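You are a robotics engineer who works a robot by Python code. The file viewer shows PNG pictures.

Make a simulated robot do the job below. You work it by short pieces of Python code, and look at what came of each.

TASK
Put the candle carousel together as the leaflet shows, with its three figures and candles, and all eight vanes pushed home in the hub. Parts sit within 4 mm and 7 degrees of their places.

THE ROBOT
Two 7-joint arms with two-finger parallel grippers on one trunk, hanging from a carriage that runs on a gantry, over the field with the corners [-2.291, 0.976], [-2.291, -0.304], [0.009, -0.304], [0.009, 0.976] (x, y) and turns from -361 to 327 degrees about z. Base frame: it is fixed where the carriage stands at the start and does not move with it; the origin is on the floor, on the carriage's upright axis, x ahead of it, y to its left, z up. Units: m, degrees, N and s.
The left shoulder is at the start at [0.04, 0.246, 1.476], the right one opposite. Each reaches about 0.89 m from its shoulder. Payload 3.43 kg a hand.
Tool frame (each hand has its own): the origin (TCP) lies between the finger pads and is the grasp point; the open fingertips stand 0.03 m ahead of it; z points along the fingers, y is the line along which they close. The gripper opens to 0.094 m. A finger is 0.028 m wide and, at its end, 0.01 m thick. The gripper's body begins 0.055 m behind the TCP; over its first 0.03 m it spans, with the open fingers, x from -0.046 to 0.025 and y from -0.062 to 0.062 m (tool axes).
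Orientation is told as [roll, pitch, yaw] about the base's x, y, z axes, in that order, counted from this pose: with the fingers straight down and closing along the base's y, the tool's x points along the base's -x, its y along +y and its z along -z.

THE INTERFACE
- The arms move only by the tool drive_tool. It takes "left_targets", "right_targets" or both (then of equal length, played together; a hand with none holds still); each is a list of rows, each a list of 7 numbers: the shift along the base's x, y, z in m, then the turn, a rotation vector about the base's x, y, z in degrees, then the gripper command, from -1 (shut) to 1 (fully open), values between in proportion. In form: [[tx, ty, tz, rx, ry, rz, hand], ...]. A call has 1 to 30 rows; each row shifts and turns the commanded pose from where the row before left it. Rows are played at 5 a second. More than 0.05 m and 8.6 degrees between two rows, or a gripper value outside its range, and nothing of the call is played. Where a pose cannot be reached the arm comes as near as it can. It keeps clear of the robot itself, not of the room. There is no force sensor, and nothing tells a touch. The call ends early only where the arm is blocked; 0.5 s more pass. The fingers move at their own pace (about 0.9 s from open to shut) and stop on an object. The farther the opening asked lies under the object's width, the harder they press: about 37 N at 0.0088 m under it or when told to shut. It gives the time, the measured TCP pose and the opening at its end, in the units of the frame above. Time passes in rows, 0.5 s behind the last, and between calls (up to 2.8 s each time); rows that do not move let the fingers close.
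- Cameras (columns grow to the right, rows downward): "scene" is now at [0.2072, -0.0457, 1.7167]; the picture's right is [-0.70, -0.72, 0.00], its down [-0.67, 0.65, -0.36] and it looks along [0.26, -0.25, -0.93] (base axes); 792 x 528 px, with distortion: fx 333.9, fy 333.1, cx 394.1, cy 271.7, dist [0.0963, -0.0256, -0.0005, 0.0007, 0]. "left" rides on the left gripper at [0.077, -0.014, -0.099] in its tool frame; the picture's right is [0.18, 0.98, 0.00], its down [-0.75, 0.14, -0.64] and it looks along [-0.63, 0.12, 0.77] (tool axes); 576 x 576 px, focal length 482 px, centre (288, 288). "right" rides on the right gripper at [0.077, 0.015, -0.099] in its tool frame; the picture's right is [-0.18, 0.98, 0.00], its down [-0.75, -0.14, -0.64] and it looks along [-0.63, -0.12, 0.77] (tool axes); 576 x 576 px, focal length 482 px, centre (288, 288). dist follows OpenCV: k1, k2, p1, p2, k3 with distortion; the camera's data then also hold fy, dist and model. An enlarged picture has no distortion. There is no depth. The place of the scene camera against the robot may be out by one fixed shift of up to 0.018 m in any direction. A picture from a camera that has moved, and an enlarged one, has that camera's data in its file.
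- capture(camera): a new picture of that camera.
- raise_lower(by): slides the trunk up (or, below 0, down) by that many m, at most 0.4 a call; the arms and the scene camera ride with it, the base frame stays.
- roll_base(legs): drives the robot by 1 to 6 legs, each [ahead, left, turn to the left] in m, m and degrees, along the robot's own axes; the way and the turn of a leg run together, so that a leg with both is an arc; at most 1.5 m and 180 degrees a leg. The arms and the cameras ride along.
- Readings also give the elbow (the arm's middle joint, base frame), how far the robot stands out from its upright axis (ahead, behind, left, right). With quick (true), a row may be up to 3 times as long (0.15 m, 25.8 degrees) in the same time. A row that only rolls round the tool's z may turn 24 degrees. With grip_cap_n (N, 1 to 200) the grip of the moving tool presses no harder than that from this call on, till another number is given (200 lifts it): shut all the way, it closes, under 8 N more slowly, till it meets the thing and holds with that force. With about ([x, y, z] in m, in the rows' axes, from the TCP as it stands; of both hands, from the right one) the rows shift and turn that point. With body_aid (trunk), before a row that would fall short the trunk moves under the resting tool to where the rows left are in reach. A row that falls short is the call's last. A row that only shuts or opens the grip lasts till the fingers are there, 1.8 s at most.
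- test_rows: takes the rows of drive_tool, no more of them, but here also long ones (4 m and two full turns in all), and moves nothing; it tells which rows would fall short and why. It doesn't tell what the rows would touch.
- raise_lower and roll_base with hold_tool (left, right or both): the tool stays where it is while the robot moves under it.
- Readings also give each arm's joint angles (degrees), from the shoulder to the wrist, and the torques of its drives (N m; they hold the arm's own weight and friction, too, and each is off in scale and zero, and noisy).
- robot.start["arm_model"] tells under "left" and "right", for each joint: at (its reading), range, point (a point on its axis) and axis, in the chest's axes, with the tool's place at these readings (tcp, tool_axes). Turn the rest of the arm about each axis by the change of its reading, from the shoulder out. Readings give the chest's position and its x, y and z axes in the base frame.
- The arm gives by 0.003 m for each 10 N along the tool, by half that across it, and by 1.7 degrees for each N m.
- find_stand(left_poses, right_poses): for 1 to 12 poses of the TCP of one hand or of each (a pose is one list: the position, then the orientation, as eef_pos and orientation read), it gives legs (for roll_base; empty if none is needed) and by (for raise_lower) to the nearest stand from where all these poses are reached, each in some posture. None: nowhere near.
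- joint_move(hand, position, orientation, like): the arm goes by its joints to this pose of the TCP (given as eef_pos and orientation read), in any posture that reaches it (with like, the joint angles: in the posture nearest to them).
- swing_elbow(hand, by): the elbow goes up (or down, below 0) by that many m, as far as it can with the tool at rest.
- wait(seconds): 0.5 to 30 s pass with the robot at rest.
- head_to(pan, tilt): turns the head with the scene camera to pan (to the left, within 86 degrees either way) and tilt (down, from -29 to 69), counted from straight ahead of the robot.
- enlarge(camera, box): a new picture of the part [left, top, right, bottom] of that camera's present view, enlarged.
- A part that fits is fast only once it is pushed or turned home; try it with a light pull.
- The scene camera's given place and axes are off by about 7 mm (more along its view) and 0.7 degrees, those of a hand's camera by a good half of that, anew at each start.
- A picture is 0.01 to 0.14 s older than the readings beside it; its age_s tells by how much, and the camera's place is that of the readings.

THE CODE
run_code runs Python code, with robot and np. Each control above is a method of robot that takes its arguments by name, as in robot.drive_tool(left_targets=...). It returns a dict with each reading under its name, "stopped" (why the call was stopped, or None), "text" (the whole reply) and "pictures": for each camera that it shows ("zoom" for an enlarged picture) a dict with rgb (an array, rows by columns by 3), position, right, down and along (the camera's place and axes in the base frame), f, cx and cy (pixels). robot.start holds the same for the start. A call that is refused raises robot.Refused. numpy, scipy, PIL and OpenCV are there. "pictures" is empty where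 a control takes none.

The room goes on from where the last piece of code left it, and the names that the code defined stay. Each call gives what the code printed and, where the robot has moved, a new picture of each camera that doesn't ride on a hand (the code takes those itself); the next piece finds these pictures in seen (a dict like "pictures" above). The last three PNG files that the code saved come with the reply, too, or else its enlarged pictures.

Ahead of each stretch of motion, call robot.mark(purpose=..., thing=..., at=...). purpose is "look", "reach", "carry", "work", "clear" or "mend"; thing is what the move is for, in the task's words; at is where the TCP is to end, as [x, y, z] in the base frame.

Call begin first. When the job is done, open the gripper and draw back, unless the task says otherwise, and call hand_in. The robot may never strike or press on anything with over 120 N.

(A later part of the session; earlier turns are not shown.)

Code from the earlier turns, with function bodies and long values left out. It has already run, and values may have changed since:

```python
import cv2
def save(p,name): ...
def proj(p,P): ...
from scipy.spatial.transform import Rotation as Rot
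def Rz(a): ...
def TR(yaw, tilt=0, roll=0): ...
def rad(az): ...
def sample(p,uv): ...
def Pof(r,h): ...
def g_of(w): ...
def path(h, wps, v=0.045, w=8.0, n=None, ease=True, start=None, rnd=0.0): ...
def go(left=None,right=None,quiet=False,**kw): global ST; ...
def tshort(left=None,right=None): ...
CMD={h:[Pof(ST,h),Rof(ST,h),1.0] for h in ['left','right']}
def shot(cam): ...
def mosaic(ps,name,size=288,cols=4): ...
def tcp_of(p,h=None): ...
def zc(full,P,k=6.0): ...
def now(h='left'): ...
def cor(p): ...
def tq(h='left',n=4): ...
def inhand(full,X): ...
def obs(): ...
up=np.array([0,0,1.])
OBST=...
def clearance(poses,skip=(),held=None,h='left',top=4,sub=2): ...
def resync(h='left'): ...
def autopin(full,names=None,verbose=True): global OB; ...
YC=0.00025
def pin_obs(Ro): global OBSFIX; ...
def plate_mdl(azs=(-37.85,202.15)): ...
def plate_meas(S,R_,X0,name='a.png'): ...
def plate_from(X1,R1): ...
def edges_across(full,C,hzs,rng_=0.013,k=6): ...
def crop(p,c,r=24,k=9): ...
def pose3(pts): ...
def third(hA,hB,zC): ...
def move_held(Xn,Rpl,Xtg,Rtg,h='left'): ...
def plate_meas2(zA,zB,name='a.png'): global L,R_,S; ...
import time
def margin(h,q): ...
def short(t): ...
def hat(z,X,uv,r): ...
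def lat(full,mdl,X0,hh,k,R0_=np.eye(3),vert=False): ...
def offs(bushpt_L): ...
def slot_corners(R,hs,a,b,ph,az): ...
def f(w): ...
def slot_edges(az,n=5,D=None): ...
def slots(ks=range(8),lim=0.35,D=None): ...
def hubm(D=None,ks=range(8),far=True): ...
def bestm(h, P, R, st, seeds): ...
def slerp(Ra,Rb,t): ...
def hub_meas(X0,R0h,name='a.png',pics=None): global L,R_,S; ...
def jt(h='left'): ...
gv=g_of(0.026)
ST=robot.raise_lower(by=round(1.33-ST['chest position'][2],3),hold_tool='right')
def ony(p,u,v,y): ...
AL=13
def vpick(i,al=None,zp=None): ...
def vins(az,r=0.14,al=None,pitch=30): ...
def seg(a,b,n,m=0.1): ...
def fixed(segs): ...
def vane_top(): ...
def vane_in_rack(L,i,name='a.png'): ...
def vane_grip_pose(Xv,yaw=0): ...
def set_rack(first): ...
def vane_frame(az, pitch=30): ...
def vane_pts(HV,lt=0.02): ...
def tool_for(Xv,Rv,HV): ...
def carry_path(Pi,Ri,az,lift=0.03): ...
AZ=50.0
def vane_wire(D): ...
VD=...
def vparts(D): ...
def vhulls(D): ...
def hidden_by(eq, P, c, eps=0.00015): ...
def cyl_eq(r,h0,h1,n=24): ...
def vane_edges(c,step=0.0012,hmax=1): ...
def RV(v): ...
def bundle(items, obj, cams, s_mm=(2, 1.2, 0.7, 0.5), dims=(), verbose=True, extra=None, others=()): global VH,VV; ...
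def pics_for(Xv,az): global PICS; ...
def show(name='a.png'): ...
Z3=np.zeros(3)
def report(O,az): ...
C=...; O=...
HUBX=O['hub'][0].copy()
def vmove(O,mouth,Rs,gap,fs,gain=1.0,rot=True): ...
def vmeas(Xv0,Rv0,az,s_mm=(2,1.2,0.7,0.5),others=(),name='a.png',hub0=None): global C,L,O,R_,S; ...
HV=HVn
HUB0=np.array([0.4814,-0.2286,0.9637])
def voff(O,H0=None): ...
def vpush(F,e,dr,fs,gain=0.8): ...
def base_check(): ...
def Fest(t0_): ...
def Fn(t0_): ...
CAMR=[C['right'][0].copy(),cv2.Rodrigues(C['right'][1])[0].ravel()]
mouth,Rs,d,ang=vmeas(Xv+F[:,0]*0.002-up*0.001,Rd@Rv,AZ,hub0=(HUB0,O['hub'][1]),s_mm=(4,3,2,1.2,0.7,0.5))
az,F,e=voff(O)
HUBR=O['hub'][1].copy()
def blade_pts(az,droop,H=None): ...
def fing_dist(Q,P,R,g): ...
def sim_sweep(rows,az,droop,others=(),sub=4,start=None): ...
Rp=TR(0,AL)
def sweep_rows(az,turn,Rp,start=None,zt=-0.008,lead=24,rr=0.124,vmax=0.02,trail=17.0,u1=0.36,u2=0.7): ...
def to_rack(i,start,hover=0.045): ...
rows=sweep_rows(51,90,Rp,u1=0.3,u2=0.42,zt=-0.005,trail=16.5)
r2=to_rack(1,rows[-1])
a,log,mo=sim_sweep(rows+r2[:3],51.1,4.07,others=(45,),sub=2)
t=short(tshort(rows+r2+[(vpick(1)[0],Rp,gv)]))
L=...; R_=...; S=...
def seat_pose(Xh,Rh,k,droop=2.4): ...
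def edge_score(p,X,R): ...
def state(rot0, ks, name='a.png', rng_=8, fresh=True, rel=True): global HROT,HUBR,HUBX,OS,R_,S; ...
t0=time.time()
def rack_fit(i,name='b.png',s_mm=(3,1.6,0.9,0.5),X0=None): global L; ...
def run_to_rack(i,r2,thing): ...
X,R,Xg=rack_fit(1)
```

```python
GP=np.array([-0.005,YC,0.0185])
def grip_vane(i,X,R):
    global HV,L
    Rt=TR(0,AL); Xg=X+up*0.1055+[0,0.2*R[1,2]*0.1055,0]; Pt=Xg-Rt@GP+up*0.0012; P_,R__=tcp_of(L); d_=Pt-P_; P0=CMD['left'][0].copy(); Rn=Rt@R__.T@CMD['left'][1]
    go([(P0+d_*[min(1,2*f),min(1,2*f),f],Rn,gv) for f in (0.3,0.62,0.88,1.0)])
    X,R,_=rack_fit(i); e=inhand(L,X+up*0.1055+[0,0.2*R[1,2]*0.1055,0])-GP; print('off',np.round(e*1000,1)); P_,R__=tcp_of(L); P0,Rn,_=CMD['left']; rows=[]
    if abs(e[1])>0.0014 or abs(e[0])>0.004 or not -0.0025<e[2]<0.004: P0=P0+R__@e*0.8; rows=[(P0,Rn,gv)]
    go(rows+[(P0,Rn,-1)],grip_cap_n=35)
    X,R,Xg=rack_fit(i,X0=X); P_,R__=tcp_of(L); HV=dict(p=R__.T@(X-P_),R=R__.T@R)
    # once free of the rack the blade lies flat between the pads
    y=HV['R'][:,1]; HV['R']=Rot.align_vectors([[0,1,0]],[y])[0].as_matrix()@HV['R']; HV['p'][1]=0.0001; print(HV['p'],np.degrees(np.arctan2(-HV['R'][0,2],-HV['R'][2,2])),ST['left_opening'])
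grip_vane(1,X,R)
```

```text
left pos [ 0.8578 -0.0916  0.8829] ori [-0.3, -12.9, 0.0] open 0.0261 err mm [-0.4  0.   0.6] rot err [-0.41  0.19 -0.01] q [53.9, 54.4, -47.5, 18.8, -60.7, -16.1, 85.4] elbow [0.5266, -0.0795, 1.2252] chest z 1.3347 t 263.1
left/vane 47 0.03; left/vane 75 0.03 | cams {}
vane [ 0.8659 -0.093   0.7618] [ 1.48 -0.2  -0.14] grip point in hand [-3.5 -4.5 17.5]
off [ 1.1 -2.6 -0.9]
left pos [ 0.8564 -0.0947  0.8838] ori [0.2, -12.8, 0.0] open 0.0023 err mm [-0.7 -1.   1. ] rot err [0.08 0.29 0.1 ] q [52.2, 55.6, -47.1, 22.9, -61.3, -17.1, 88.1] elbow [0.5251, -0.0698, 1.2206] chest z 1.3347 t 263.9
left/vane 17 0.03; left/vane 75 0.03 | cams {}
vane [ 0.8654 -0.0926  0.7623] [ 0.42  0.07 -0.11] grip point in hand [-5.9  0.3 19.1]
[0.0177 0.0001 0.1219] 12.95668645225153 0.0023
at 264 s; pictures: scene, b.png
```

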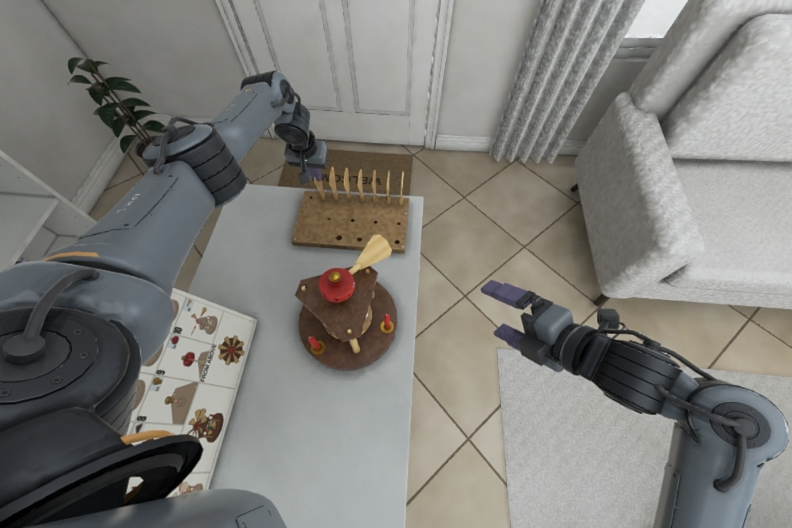

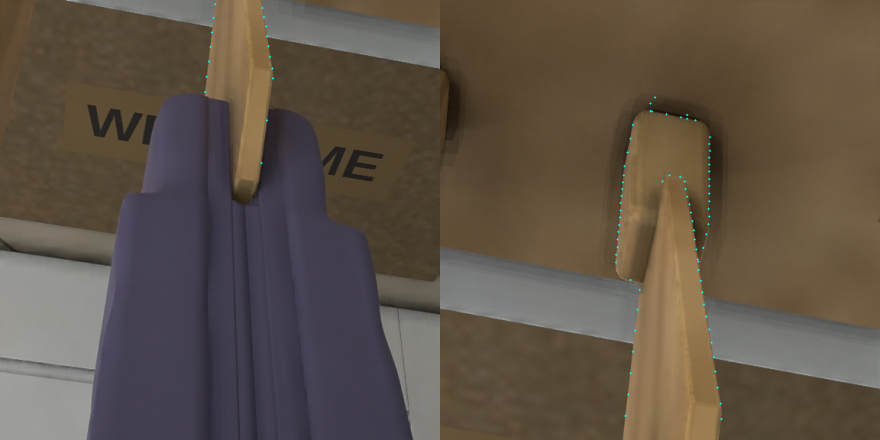

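```python
def seated(): return [OS[k] for k in OS if k!='hub']
def set_obst_vanes(ks):
    for k in [k for k in OBST if k.startswith('sv')]: OBST.pop(k)
    for k in ks:
        for j,(r_,w_) in enumerate(((0.05,0.008),(0.07,0.012),(0.09,0.017),(0.11,0.022),(0.13,0.027))): c=HUB0+rad(HROT+45*k)*r_; OBST[f'sv{k}_{j}']=(c[0],c[1],w_,0.964+w_*0.55,0.955-w_*0.55)
def carry_path(Pi,Ri,az,lift=0.028):
    P0,R0c,_=CMD['left']; rows=[(P0+up*z,R0c,-1) for z in (0.004,0.014,lift)]
    Pm=Pi+rad(az)*0.025; A=P0+up*(lift+0.035)+[-0.008,0.012,0]
    mid=(A+Pm)/2+[0.025,0.03,0.03]
    return rows+path('left',[(A,slerp(R0c,Ri,0.08),-1),(mid,slerp(R0c,Ri,0.55),-1),(Pm,Ri,-1),(Pi,Ri,-1)],start=rows[-1],v=0.042,w=8)
def carry_vane(i,k,ks,thing,gap=0.011,run=True):
    global AZ,mouth,Rs,d,ang,az,F,e,BI,CL
    set_rack(i+1); set_obst_vanes(ks); resync('left'); AZ=(HROT+45*k)%360; Rs=HUBR@vane_frame(45*k); Xv=HUBX+Rs[:,2]*(0.035+gap+VD['lt'])
    Pi,Ri=tool_for(Xv,Rs,HV); p=carry_path(Pi,Ri,AZ); Ph_=Pi-Rs[:,2]*(gap+VD['lt']+0.002)
    t=short(tshort(p+[(Ph_,Ri,-1)])); print('az %.1f'%AZ,len(p),t,clearance(p,held=vane_pts(HV),skip=('table','rack'),top=6,sub=3))
    if t!='ok' or not run: return
    robot.mark(purpose='carry',thing=thing,at=[float(x) for x in Pi]); go(p)
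    P_,R__=now('left'); P_=(P_+Pof(ST,'left'))/2
    mouth,Rs,d,ang=vmeas(P_+R__@HV['p'],R__@HV['R'],AZ,s_mm=(4,2.5,1.5,0.8,0.5),others=seated())
state(-36,[0],rng_=3)
carry_vane(1,2,[0],'second vane')
```

```text
hub [ 0.482  -0.2292  0.9623] rot -36.1 tilt [ 1.9  -2.12]
  slot 0 az 324 gap 0.71 [-0.9  2.  -3.9]
az 53.9 17 ok hubd 7 (vane, row 16); v2_2 17 (finger, row 0); v2_1 18 (finger, row 0); v2_0 19 (finger, row 0); v2_3 20 (finger, row 0); v2_4 29 (finger, row 0)
left pos [ 0.5849 -0.0724  0.9688] ori [-81.5, 31.7, -20.5] open 0.0021 err mm [-0.8  0.5 -1. ] rot err [-0.3   0.13  0.18] q [46.4, 77.9, -104.4, 54.0, -65.9, 106.9, 93.4] elbow [0.4827, 0.0519, 1.2596] chest z 1.3322 t 268.0
left/hub 75 0.13; left/vane 88 0.04; left/vane 54 0.04; scene/hub 174 0.05; scene/vane 98 0.05; scene/vane 120 0.07; right/hub 156 0.08; right/vane 81 0.06 | cams {'left': ([1.0, 0.6, -1.9], [0.25, 0.14, 0.12]), 'right': ([0.5, -2.5, -1.2], [0.04, -0.17, 0.14])}
in hand [ 17.5    0.1  121.03] [ 0.01  0.11 -0.11]
slot az 54.0 hub [ 0.4815 -0.2295  0.9637] tilt [ 2.02 -1.89] | tip (x,y,gap) mm [ 2.04  1.98 14.85] ang [ 0.05 -0.03  0.19] shoulder gap 33.53
at 268 s; pictures: scene, a.png
```

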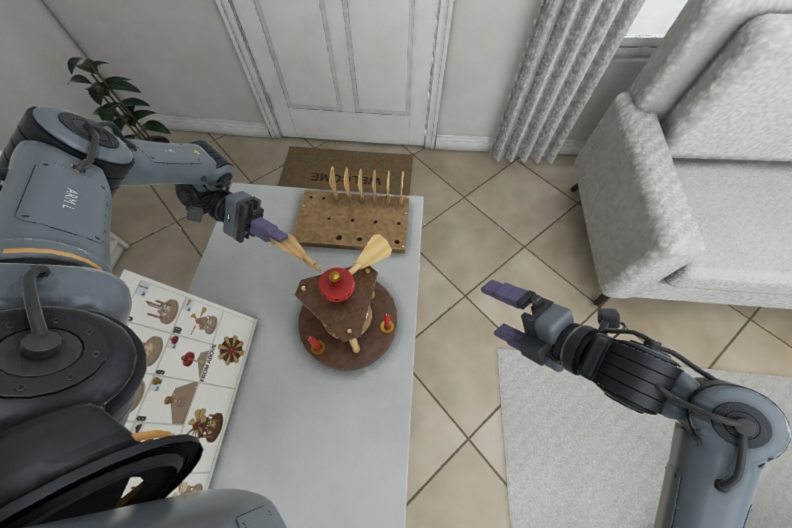

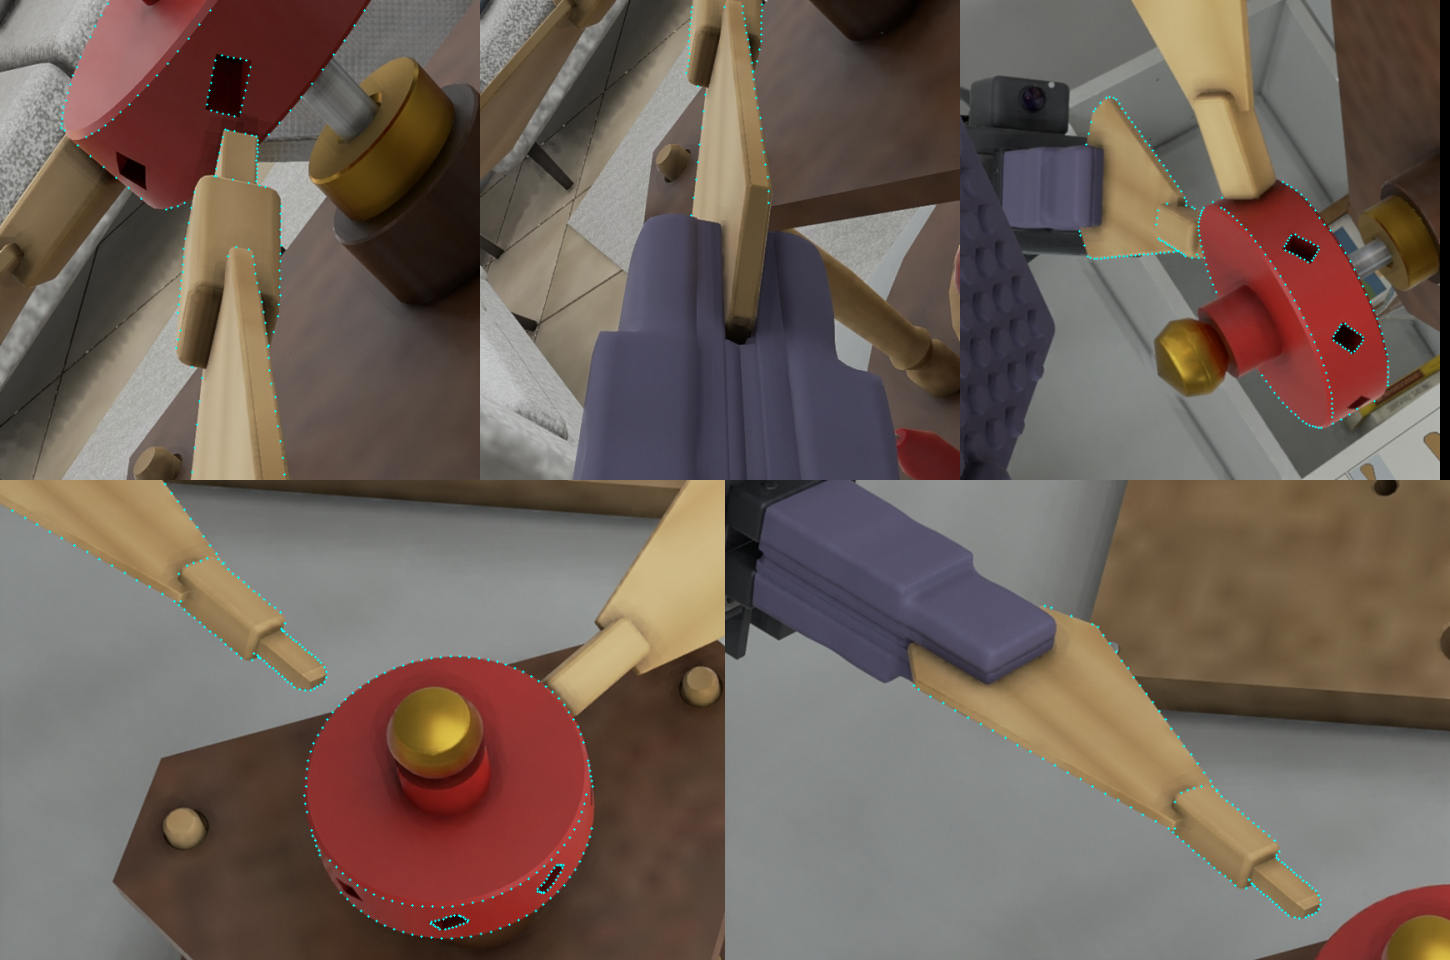

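```python
def keep_hub():
    global HUBX,HUBR,CAMR
    HUBX,HUBR=O['hub'][0].copy(),O['hub'][1].copy(); CAMR=[C['right'][0].copy(),cv2.Rodrigues(C['right'][1])[0].ravel()]
def line_up(gap=0.0022):
    global mouth,Rs,d,ang,HV,M0,RS0,BI
    keep_hub(); P_,R__=tcp_of(L); dt,dR=C['left']; cpos=cor(L)['position']
    HV=dict(p=R__.T@(cpos+(O['vane'][0]-cpos-dt)@dR-P_),R=R__.T@dR.T@O['vane'][1])
    go(vmove(O,mouth,Rs,gap,((0.7,0.4),(1,0.8),(1,1)),rot=np.abs(ang).max()>0.5))
    mouth,Rs,d,ang=vmeas(mouth+Rs[:,2]*(gap+VD['lt']),Rs,AZ,others=seated()); keep_hub(); M0,RS0=mouth.copy(),Rs.copy()
    BI=[0.0*d[:2],d[:2].copy()]; global CL; CL=np.zeros(2)
def lat_off():
    Xv,Rv=O['vane']; return (RS0.T@(Xv-Rv[:,2]*VD['lt']-M0))
def advance(dr,fs,aim=(0,0),wl=0.6):
    # lateral steering from the filtered offset, in the slot's frame as it stood before contact
    global mouth,Rs,d,ang,CL
    b=wl*BI[-1]+(1-wl)*np.mean(BI[:-1],0); la2=np.array(aim)-b-CL; CL=CL+la2; la=RS0[:,:2]@la2; P0,Rn,g=CMD['left']; Xv,Rv=O['vane']; sh=d[2]+VD['lt']
    print('steer',np.round(la2*1000,2)); go([(P0+la*a-RS0[:,2]*dr*f,Rn,g) for a,f in fs],quiet=True); tq(n=1)
    mouth,Rs,d,ang=vmeas(Xv+la-RS0[:,2]*dr,Rv,AZ,others=seated(),hub0=(O['hub'][0]-RS0[:,2]*max(0,dr-sh)*0.9,O['hub'][1]),s_mm=(2.5,1.4,0.8,0.5))
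    o=lat_off(); BI.append(o[:2]-CL); print('tip off %.2f %.2f'%tuple(o[:2]*1000),'hub shift',np.round(RS0.T@(O['hub'][0]-HUBX)*1000,2))
line_up()
```

```text
left pos [ 0.5788 -0.0819  0.972 ] ori [-81.4, 31.7, -20.5] open 0.0021 err mm [ 1.1  0.9 -0.4] rot err [-0.22  0.1   0.13] q [43.9, 78.8, -99.0, 56.8, -71.9, 104.0, 89.3] elbow [0.4816, 0.0523, 1.2593] chest z 1.332 t 269.0
left/hub 70 0.08; left/vane 88 0.04; left/vane 40 0.03; scene/hub 174 0.04; scene/vane 88 0.05; scene/vane 106 0.05; right/hub 156 0.08; right/vane 75 0.06 | cams {'left': ([1.5, 0.3, -0.6], [0.4, 0.22, 0.21]), 'right': ([0.4, -2.4, -1.2], [0.03, -0.18, 0.13])}
in hand [ 17.44   0.1  121.09] [-0.07  0.12 -0.03]
slot az 54.0 hub [ 0.4815 -0.2295  0.9635] tilt [ 1.94 -1.89] | tip (x,y,gap) mm [ 0.77 -0.24  1.04] ang [ 0.01 -0.06  0.27] shoulder gap 19.72
at 269 s; pictures: scene, a.png
```

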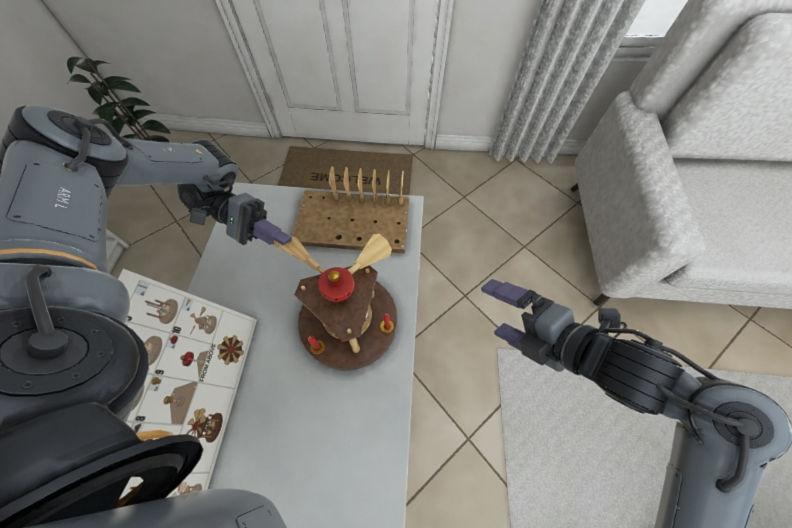

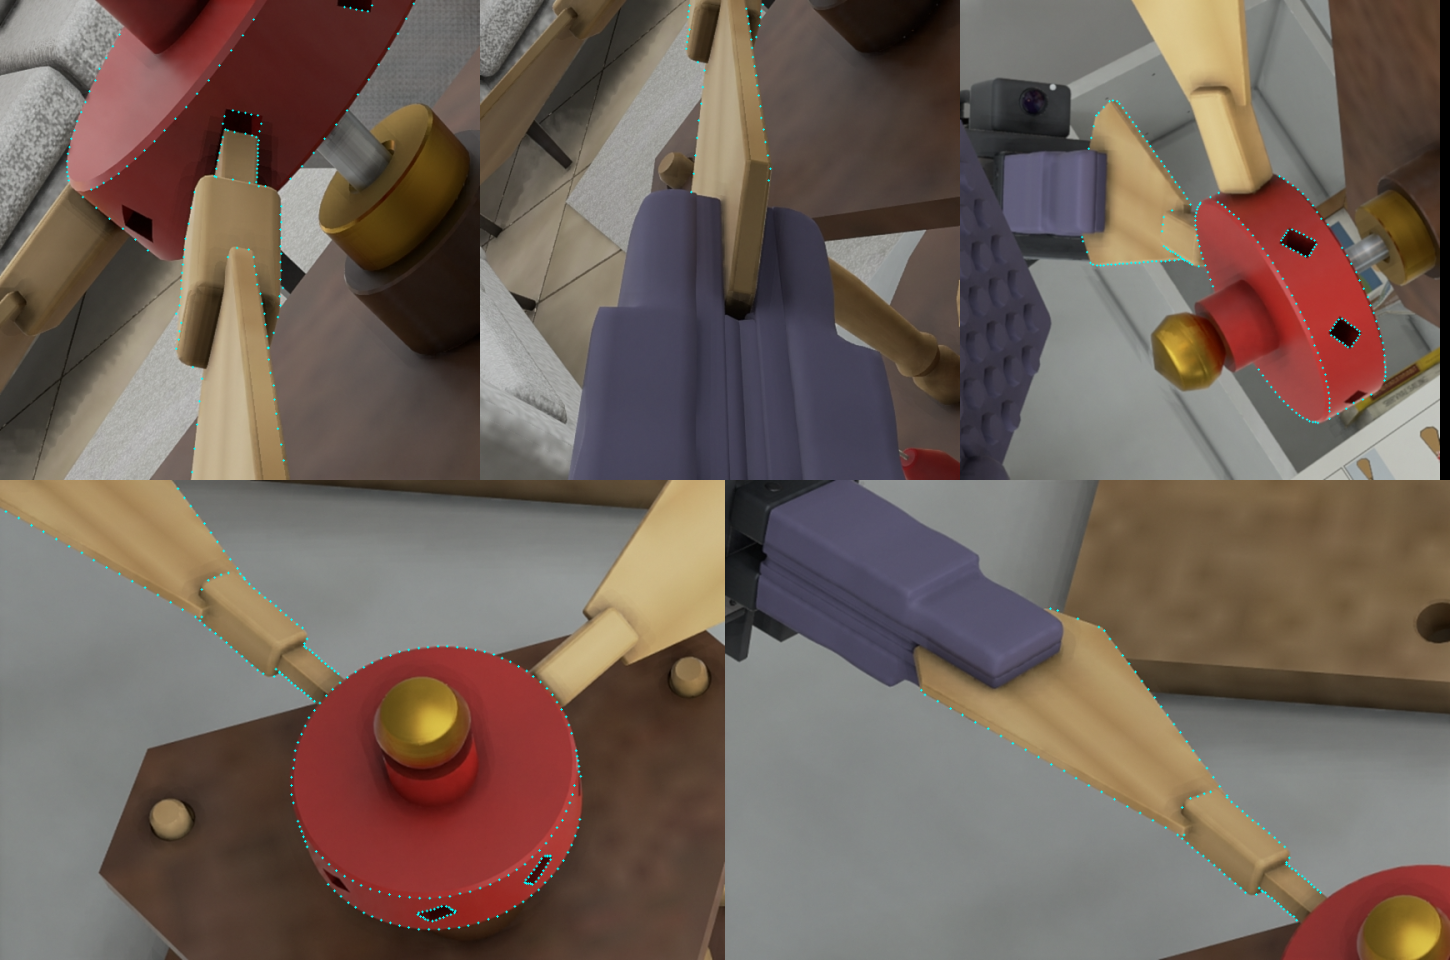

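```python
robot.mark(purpose='work',thing='second vane',at=[float(x) for x in CMD['left'][0]-RS0[:,2]*0.021])
advance(0.0065,((1,0.15),(1,0.4),(1,0.75),(1,1)))
```

```text
steer [-0.46  0.15]
[0.5734, -0.0881, 0.9702] [5.99, 18.03, 5.0, -1.92, -0.46, 0.78, -0.1]
left/hub 69 0.06; left/vane 72 0.05; left/vane 48 0.05; scene/hub 174 0.04; scene/vane 80 0.07; scene/vane 98 0.06; right/hub 168 0.08; right/vane 73 0.07 | cams {'left': ([-0.4, -0.4, -0.9], [0.38, 0.13, 0.2]), 'right': ([0.6, -2.4, -1.2], [0.03, -0.18, 0.12])}
in hand [ 17.45   0.05 121.07] [-0.11  0.29 -0.09]
slot az 53.4 hub [ 0.4807 -0.2297  0.9634] tilt [ 2.05 -0.94] | tip (x,y,gap) mm [ 0.1   0.17 -4.09] ang [ 0.3  -0.95  0.72] shoulder gap 14.58
tip off 0.24 0.67 hub shift [-0.38  0.28 -0.62]
at 270 s; pictures: scene, a.png
```

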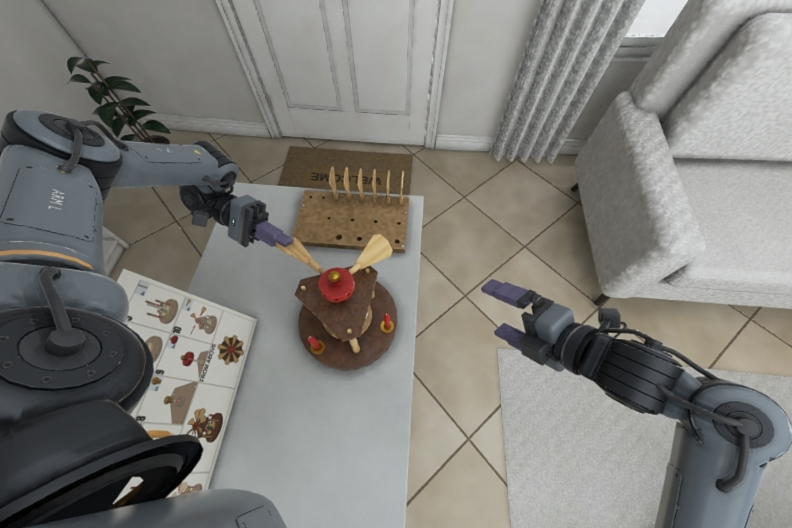

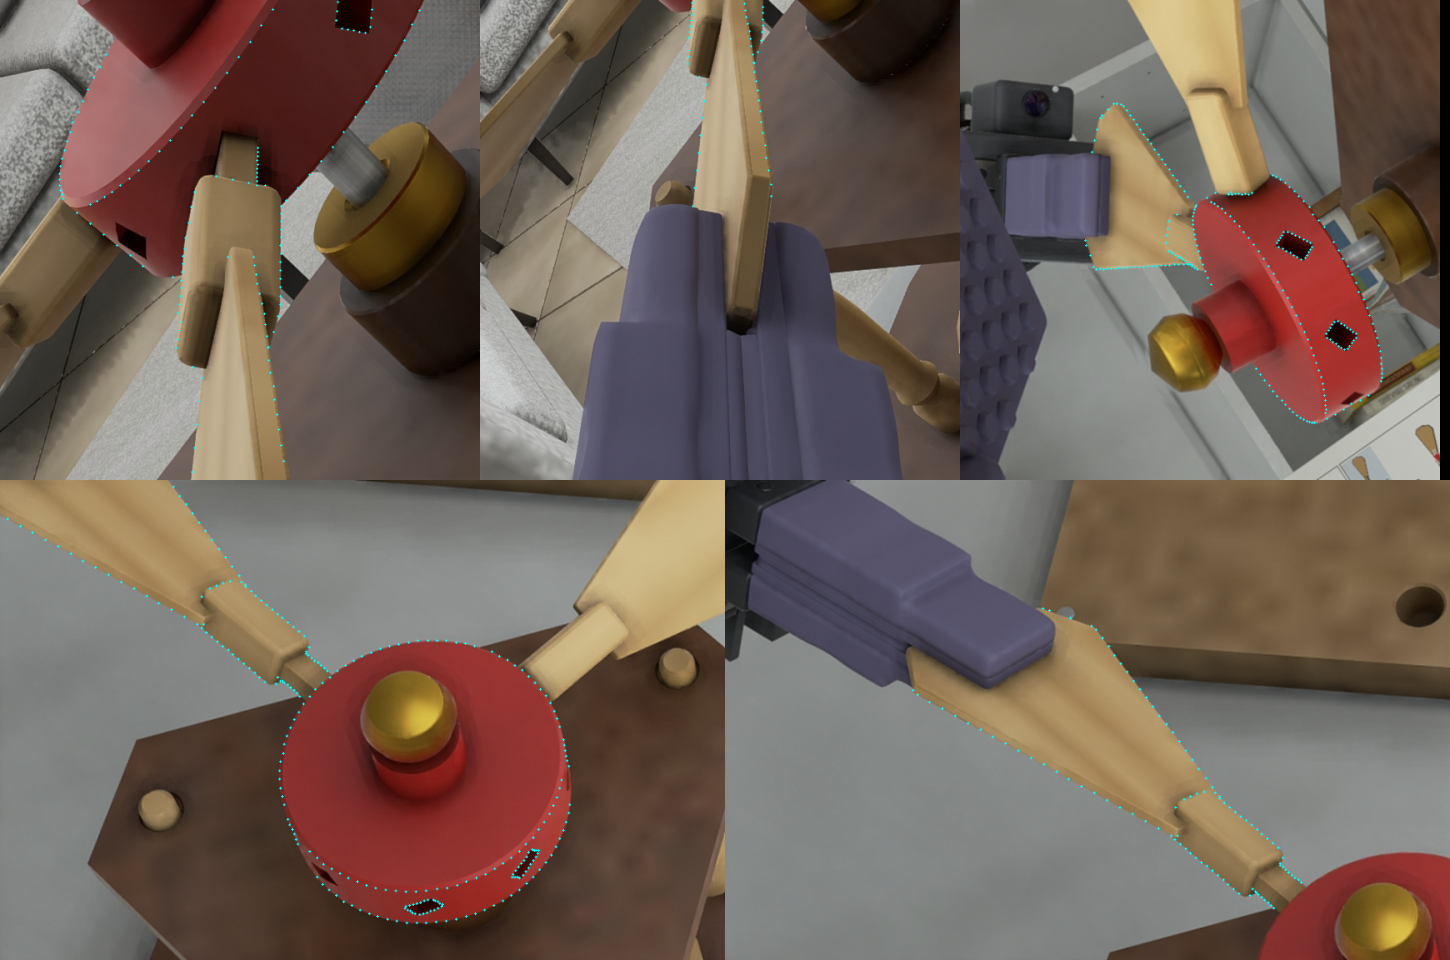

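```python
UPAIM=np.array([-0.5,-0.866])*0.0003
advance(d[2]+VD['lt']+0.001,((0.7,0.15),(1,0.4),(1,0.65),(1,0.85),(1,0.95),(1,1)),aim=UPAIM)
```

```text
steer [-0.26 -0.67]
[0.5647, -0.0998, 0.971] [5.71, 19.59, 5.81, -1.46, -0.53, 0.96, -0.03]
left/hub 88 0.07; left/vane 64 0.07; left/vane 44 0.05; scene/hub 175 0.04; scene/vane 60 0.06; scene/vane 75 0.06; right/hub 172 0.08; right/vane 64 0.07 | cams {'left': ([0.0, 1.2, -0.5], [0.43, 0.02, 0.36]), 'right': ([0.3, -2.4, -1.1], [0.04, -0.18, 0.12])}
in hand [ 17.6    0.02 120.95] [-0.21  0.36  0.04]
slot az 51.9 hub [ 0.4802 -0.2316  0.9635] tilt [ 1.74 -1.73] | tip (x,y,gap) mm [  0.08  -0.32 -18.32] ang [-1.07 -1.75  0.45] shoulder gap 0.34
tip off 0.75 -0.81 hub shift [ 0.15 -0.19 -2.44]
at 272 s; pictures: scene, a.png
```

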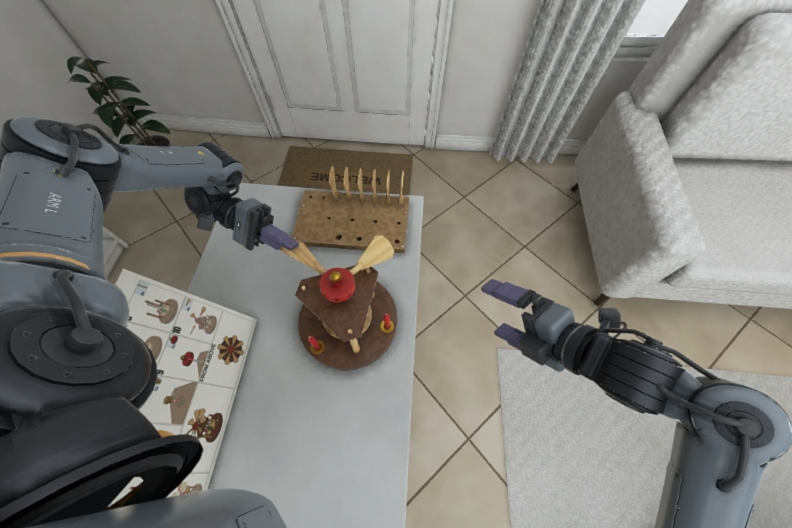

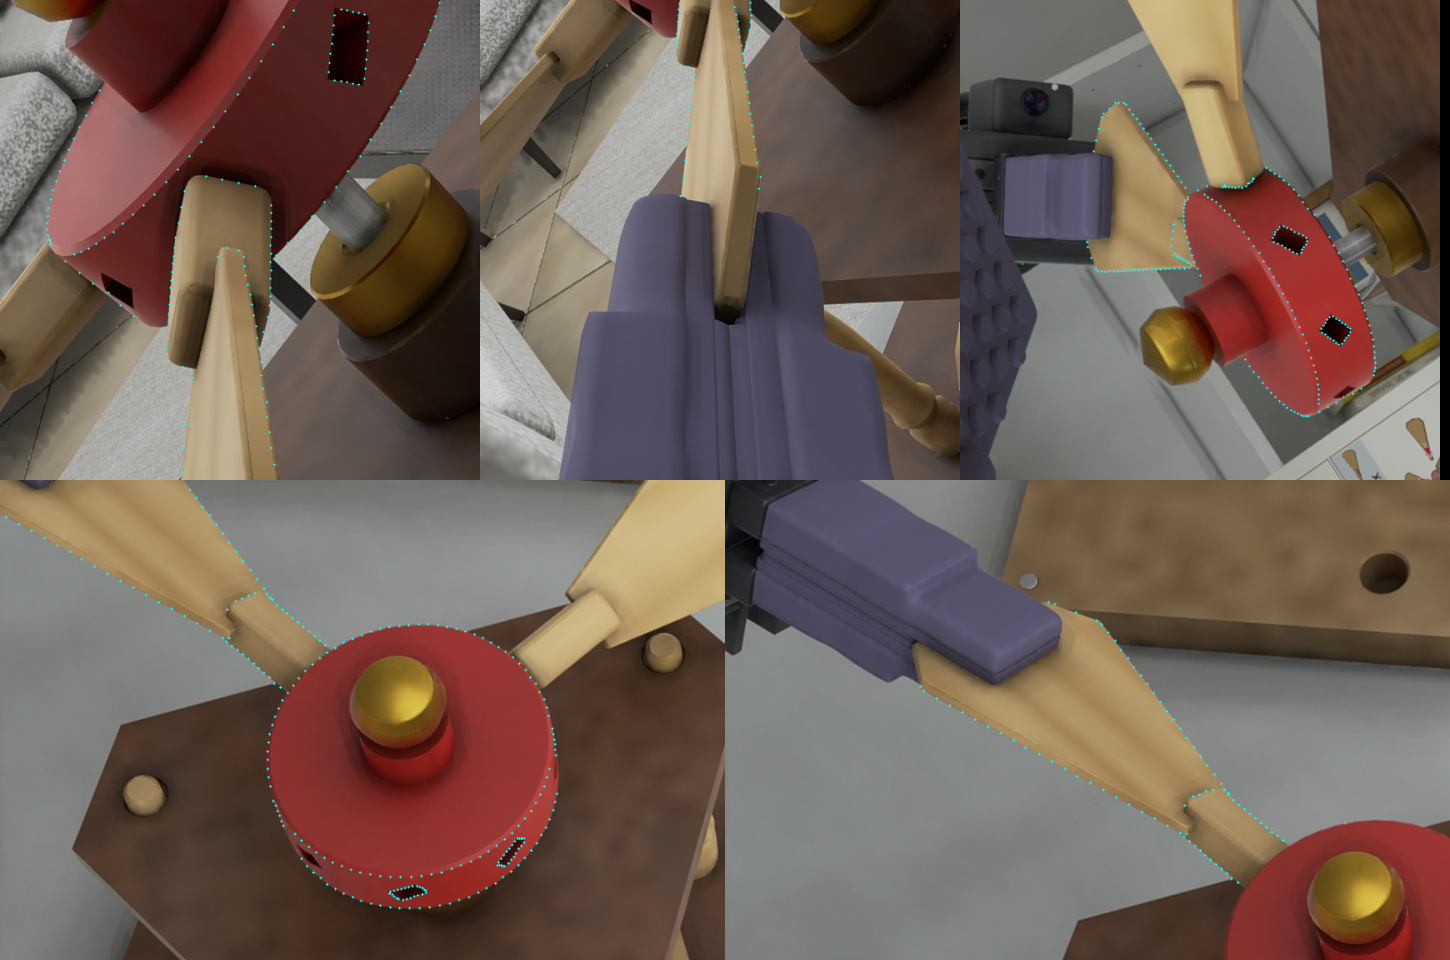

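```python
def let_go(thing,ks,k):
    global mouth,Rs,d,ang,az,F,e,VAZ,VDR
    P0,Rn,g=CMD['left']; robot.mark(purpose='clear',thing=thing,at=[float(x) for x in P0+RS0[:,2]*0.035])
    go([(P0,Rn,g_of(0.03))],quiet=True); Xv,Rv=O['vane']; sh=(HUBX-O['hub'][0])*[1,1,0]
    best=None; S_=shot('scene'); autopin(S_,verbose=False); zf=zc(S_,Xv+Rv[:,2]*0.06,6); L_=shot('left'); zl=zc(L_,Xv+Rv[:,2]*0.07,2.4); P_,R__=tcp_of(L_); dl=(P_+R__@HV['p'])-Xv
    for dr_ in np.arange(0,6.1,0.5):
        for da in np.arange(-3,3.1,0.5):
            Rd=Rz(da)@RV(rad(AZ+90)*np.radians(dr_)); X_=HUBX+Rd@(Xv+sh-HUBX)*[1,1,0.4]; s=edge_score(zf,X_,Rd@Rv)+edge_score(zl,X_+dl,Rd@Rv)
            if best is None or s>best[0]: best=(s,X_,Rd@Rv)
    HVs=dict(HV); 
    mouth,Rs,d,ang=vmeas2(best[1],best[2],Xv); az,F,e=voff(O); VAZ=az; VDR=-np.degrees(np.arcsin(O['vane'][1][2,2]))
def vmeas2(X0,R0_,Xheld):
    global L,S,R_,O,C
    L=shot('left'); S=shot('scene'); autopin(S,verbose=False); R_=obs(); items=pics_for(X0,AZ); P_,R__=tcp_of(L); dt=Xheld-(P_+R__@HV['p'])
    O,C=bundle(items,dict(hub=[HUBX,O['hub'][1],0.002,0.03],vane=[X0,R0_,0.003,0.03]),dict(left=[dt,Z3,0.002,0.004],right=[CAMR[0],CAMR[1],0.0003,0.0005]),s_mm=(3,2,1.2,0.7,0.5),others=seated()); show(); return report(O,AZ)
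def plan_sweep(target,inext,others=(),**kw):
    global rows,r2
    resync('left'); trail=16.5; kw={**dict(u1=0.3,u2=0.42,zt=-0.005),**kw}
    for it in range(2):
        rows=sweep_rows(VAZ,VAZ-target,TR(0,AL),trail=trail,**kw); r2=to_rack(inext,rows[-1]); a,log,mo=sim_sweep(rows+r2[:3],VAZ,VDR,others=others if it else (),sub=2)
        if it==0: trail-=a-(target-2.4)
    t=short(tshort(rows+r2+[(vpick(inext)[0],TR(0,AL),gv)])) if len(rows+r2)<30 else short(tshort(rows[:1]+rows[2:]+r2[:-2]+r2[-1:]+[(vpick(inext)[0],TR(0,AL),gv)]))
    print(len(rows),len(r2),'end',a,'neighbour',round(mo*1000),log[:9],t,clearance(rows+r2,held=dict(w=0.0),skip=('table',)+tuple(f'sv{k}' for k in range(8)),top=3)); return t=='ok'
let_go('second vane',[0],2); ok=plan_sweep(-38.5,2,others=(-90,))
```

```text
left/hub 89 0.07; left/vane 59 0.04; left/vane 63 0.04; scene/hub 174 0.04; scene/vane 60 0.06; scene/vane 72 0.06; right/hub 159 0.08; right/vane 60 0.06 | cams {'left': ([0.6, 1.6, -0.7], [0.45, 0.11, 0.27]), 'right': ([0.3, -2.5, -1.3], [0.03, -0.18, 0.11])}
slot az 52.5 hub [ 0.4819 -0.2291  0.9632] tilt [ 2.32 -0.83] | tip (x,y,gap) mm [  0.09  -0.5  -18.5 ] ang [-2.22  0.3   0.3 ] shoulder gap 0.16
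vane az 53.4 elev -2.78 pitch 32.6 | tip r 16.39 t -1.36 z -0.31 | hub shift [-0.11 -0.75 -0.47]
20 9 end -40.55409636667498 neighbour 118 [(np.float64(53.4), 6), (np.float64(53.4), 6), (np.float64(53.4), 18), (np.float64(53.4), 28), (np.float64(53.4), 24), (np.float64(53.4), 20), (np.float64(53.4), 3), (np.float64(48.7), 2), (np.float64(40.7), 2)] ok v2_2 22 (finger, row 28); v2_1 22 (finger, row 28); v3_2 25 (finger, row 28)
at 273 s; pictures: scene, a.png
```

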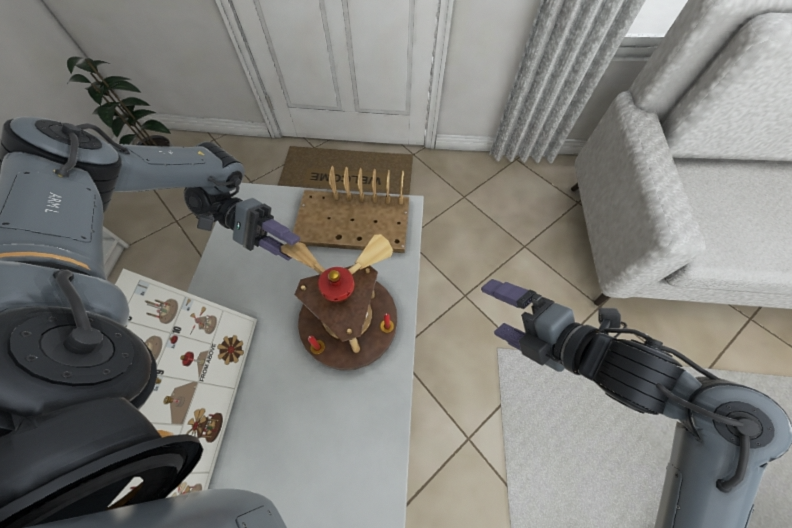

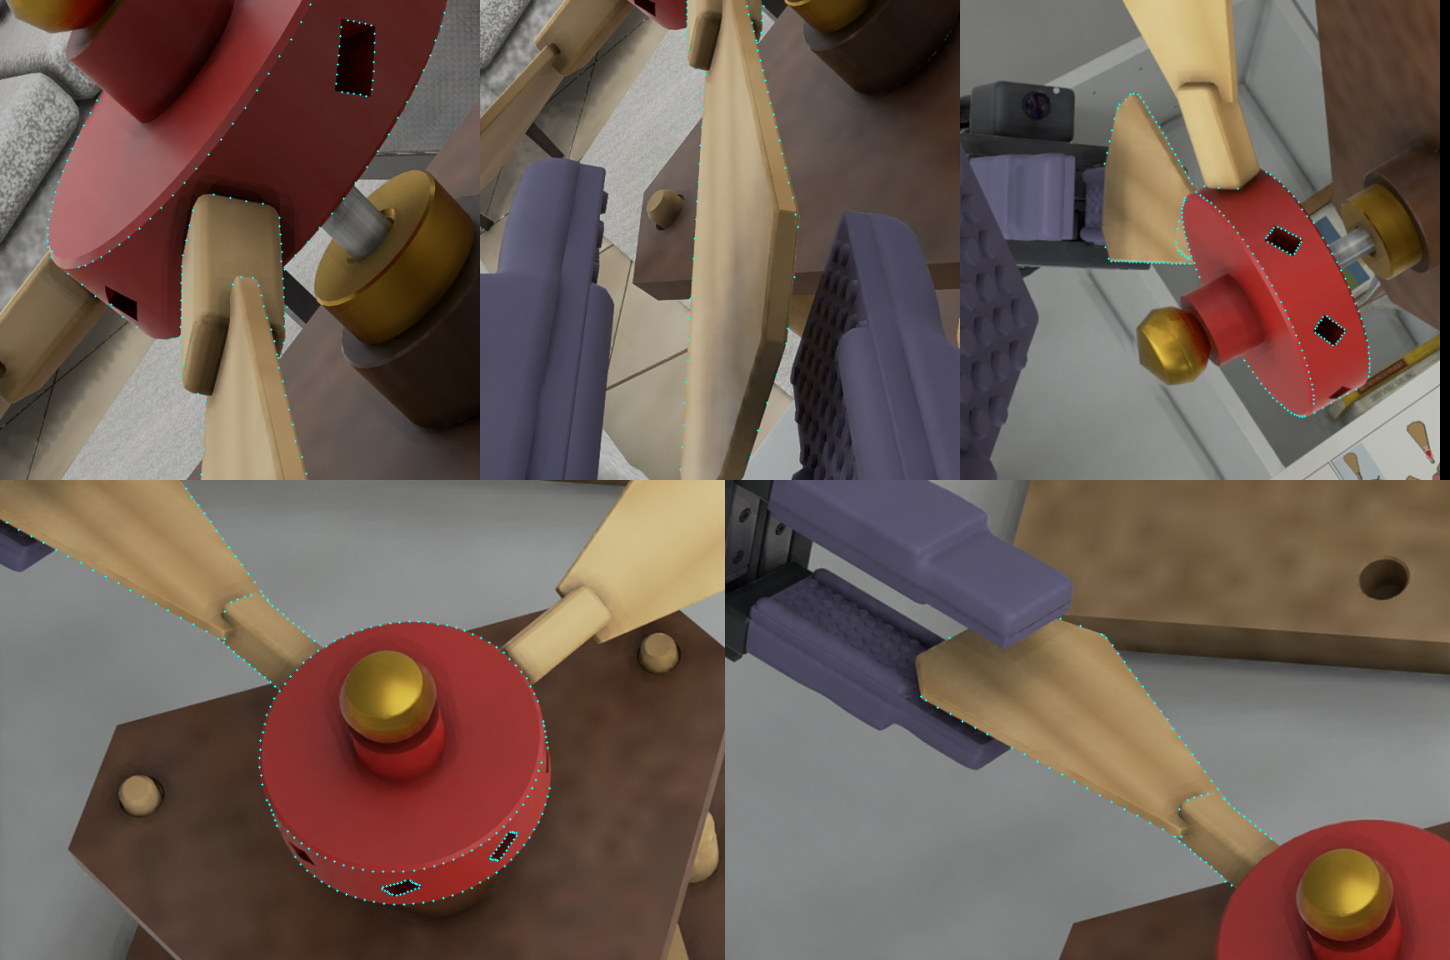

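```python
def do_sweep(inext,thing):
    go(rows[:2],quiet=True)
    robot.mark(purpose='work',thing='hub (turn to the next slot)',at=[float(x) for x in rows[-1][0]]); go(rows[2:])
    run_to_rack(inext,r2,thing)
assert ok
do_sweep(2,'third vane')
state(-128.5,[0,2]); X,R,Xg=rack_fit(2)
```

```text
left pos [ 0.5998 -0.2607  0.9794] ori [-43.1, 16.6, -2.8] open 0.0002 err mm [-1.7 -0.7 -0.2] rot err [ 0.16 -0.04  0.33] q [-19.3, 77.5, 4.0, 97.8, -53.7, 26.3, 144.6] elbow [0.4464, 0.0958, 1.2562] chest z 1.335 t 280.0
ok
left pos [ 0.857  -0.1368  0.9277] ori [-0.2, -13.0, -0.2] open 0.0259 err mm [ 0.1 -1.3  0.5] rot err [-0.19  0.   -0.24] q [55.0, 58.6, -48.4, 35.0, -67.8, -20.9, 98.5] elbow [0.5221, -0.0581, 1.2356] chest z 1.3314 t 282.6
hub [ 0.4816 -0.2295  0.9626] rot -127.1 tilt [-1.22 -2.78]
  slot 0 az 233 gap 1.04 [0.  1.4 0.2]
  slot 2 az 323 gap 0.36 [-2.   2.2 -0.6]
left/vane 80 0.04; left/vane 89 0.04 | cams {}
vane [ 0.8667 -0.1344  0.7609] [ 1.46 -0.17 -0.01] grip point in hand [ 5.4  0.1 62.6]
at 283 s; pictures: scene, a.png, b.png
```

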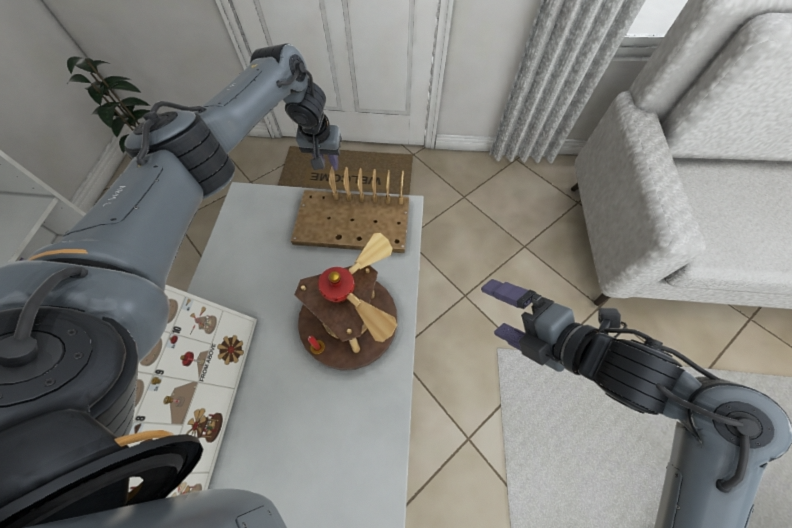

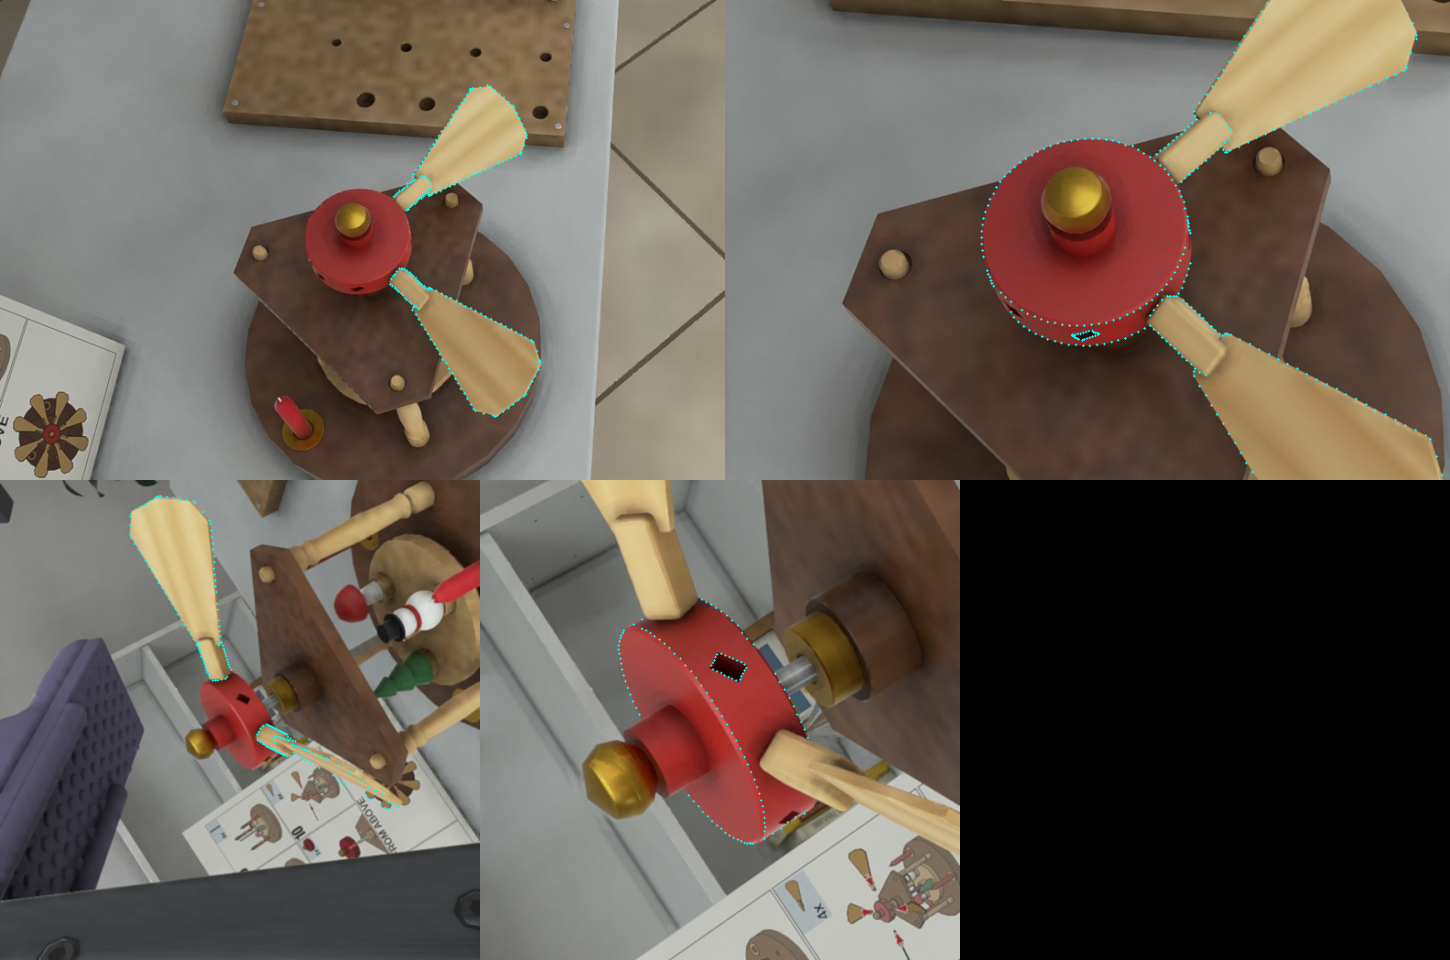

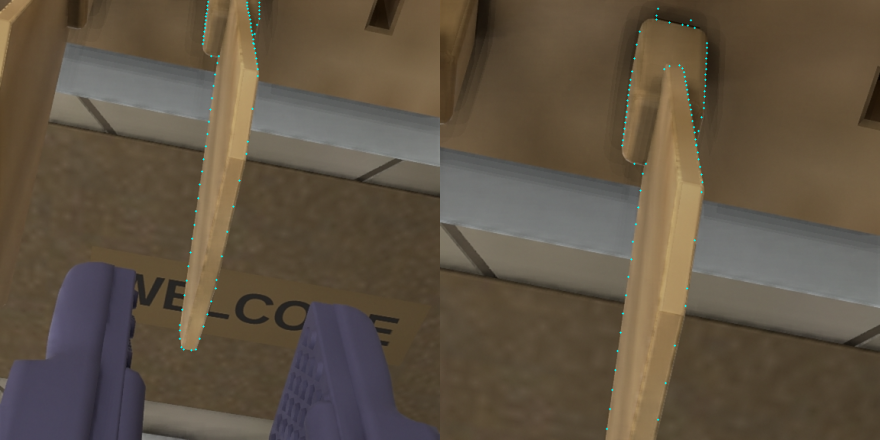

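```python
def grip_vane(i,X,R):
    global HV,L
    Rt=TR(0,AL); Xg=X+up*0.1055+[0,0.2*R[1,2]*0.1055,0]; Pt=Xg-Rt@GP+up*0.0012; P_,R__=tcp_of(L); d_=Pt-P_; P0=CMD['left'][0].copy(); Rn=Rt@R__.T@CMD['left'][1]
    d_[1]=0.4*d_[1]+0.6*(Pt[1]-P0[1])
    go([(P0+d_*[min(1,2*f),min(1,2*f),f],Rn,gv) for f in (0.3,0.62,0.88,1.0)])
    X,R,_=rack_fit(i); e=inhand(L,X+up*0.1055+[0,0.2*R[1,2]*0.1055,0])-GP; print('off',np.round(e*1000,1)); P_,R__=tcp_of(L); P0,Rn,_=CMD['left']; rows=[]
    if abs(e[1])>0.0014 or abs(e[0])>0.004 or not -0.0025<e[2]<0.004: P0=P0+R__@e*0.7; rows=[(P0,Rn,gv)]
    go(rows+[(P0,Rn,-1)],grip_cap_n=35)
    X,R,Xg=rack_fit(i,X0=X); P_,R__=tcp_of(L); HV=dict(p=R__.T@(X-P_),R=R__.T@R)
    y=HV['R'][:,1]; HV['R']=Rot.align_vectors([[0,1,0]],[y])[0].as_matrix()@HV['R']; HV['p'][1]=0.0001; print(HV['p'],np.degrees(np.arctan2(-HV['R'][0,2],-HV['R'][2,2])),ST['left_opening'])
    assert 0.001<ST['left_opening']<0.0035 and abs(HV['p'][2]-0.121)<0.005
grip_vane(2,X,R); HUBX[2]=0.9637
carry_vane(2,4,[0,2],'third vane',gap=0.010)
```

```text
left pos [ 0.8558 -0.1337  0.884 ] ori [-0.1, -13.2, 0.4] open 0.0259 err mm [-1.3  0.8  0.9] rot err [-0.1  -0.3   0.19] q [53.5, 54.3, -49.3, 27.1, -61.9, -18.8, 94.1] elbow [0.5251, -0.0814, 1.2188] chest z 1.3314 t 283.9
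left/vane 47 0.05; left/vane 76 0.05 | cams {}
vane [ 0.8664 -0.1323  0.76  ] [ 1.32  0.11 -0.22] grip point in hand [-5.9 -1.5 21.7]
off [-0.7  0.2  3.1]
left pos [ 0.8558 -0.1333  0.8839] ori [0.0, -13.2, 0.4] open 0.0018 err mm [-1.3  1.2  0.8] rot err [-0.01 -0.3   0.21] q [53.5, 54.3, -49.3, 27.1, -61.9, -18.8, 94.1] elbow [0.5251, -0.0814, 1.2188] chest z 1.3314 t 284.7
left/vane 19 0.03; left/vane 74 0.03 | cams {}
vane [ 0.8658 -0.1322  0.7609] [0.11 0.28 0.14] grip point in hand [-6.   0.3 20.5]
[0.0183 0.0001 0.1232] 13.340209258028452 0.0018
az 52.9 17 ok hubd 6 (vane, row 16); v3_2 19 (finger, row 0); v3_1 19 (finger, row 0); v3_0 20 (finger, row 0); v3_3 21 (finger, row 0); v3_4 30 (finger, row 0)
left pos [ 0.5887 -0.0745  0.9804] ori [-79.1, 28.6, -20.2] open 0.0018 err mm [1.3 0.3 1.5] rot err [-0.26 -0.29 -0.  ] q [54.8, 79.9, -110.4, 56.5, -71.0, 104.0, 87.8] elbow [0.4869, 0.051, 1.2685] chest z 1.3292 t 288.6
left/hub 74 0.14; left/vane 89 0.04; left/vane 48 0.04; scene/hub 144 0.04; scene/vane 97 0.07; scene/vane 120 0.05; right/hub 119 0.06; right/vane 96 0.05 | cams {'left': ([0.6, -0.3, -1.2], [0.21, 0.24, 0.08]), 'right': ([0.4, -2.2, -1.0], [0.05, -0.18, 0.14])}
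in hand [ 18.41   0.11 121.69] [ 0.02  0.02 -0.05]
slot az 53.0 hub [ 0.4811 -0.2297  0.9639] tilt [-1.16 -2.57] | tip (x,y,gap) mm [ 1.27 -0.03 14.33] ang [ 0.34 -0.15  0.03] shoulder gap 33.01
at 289 s; pictures: scene, b.png, a.png
```

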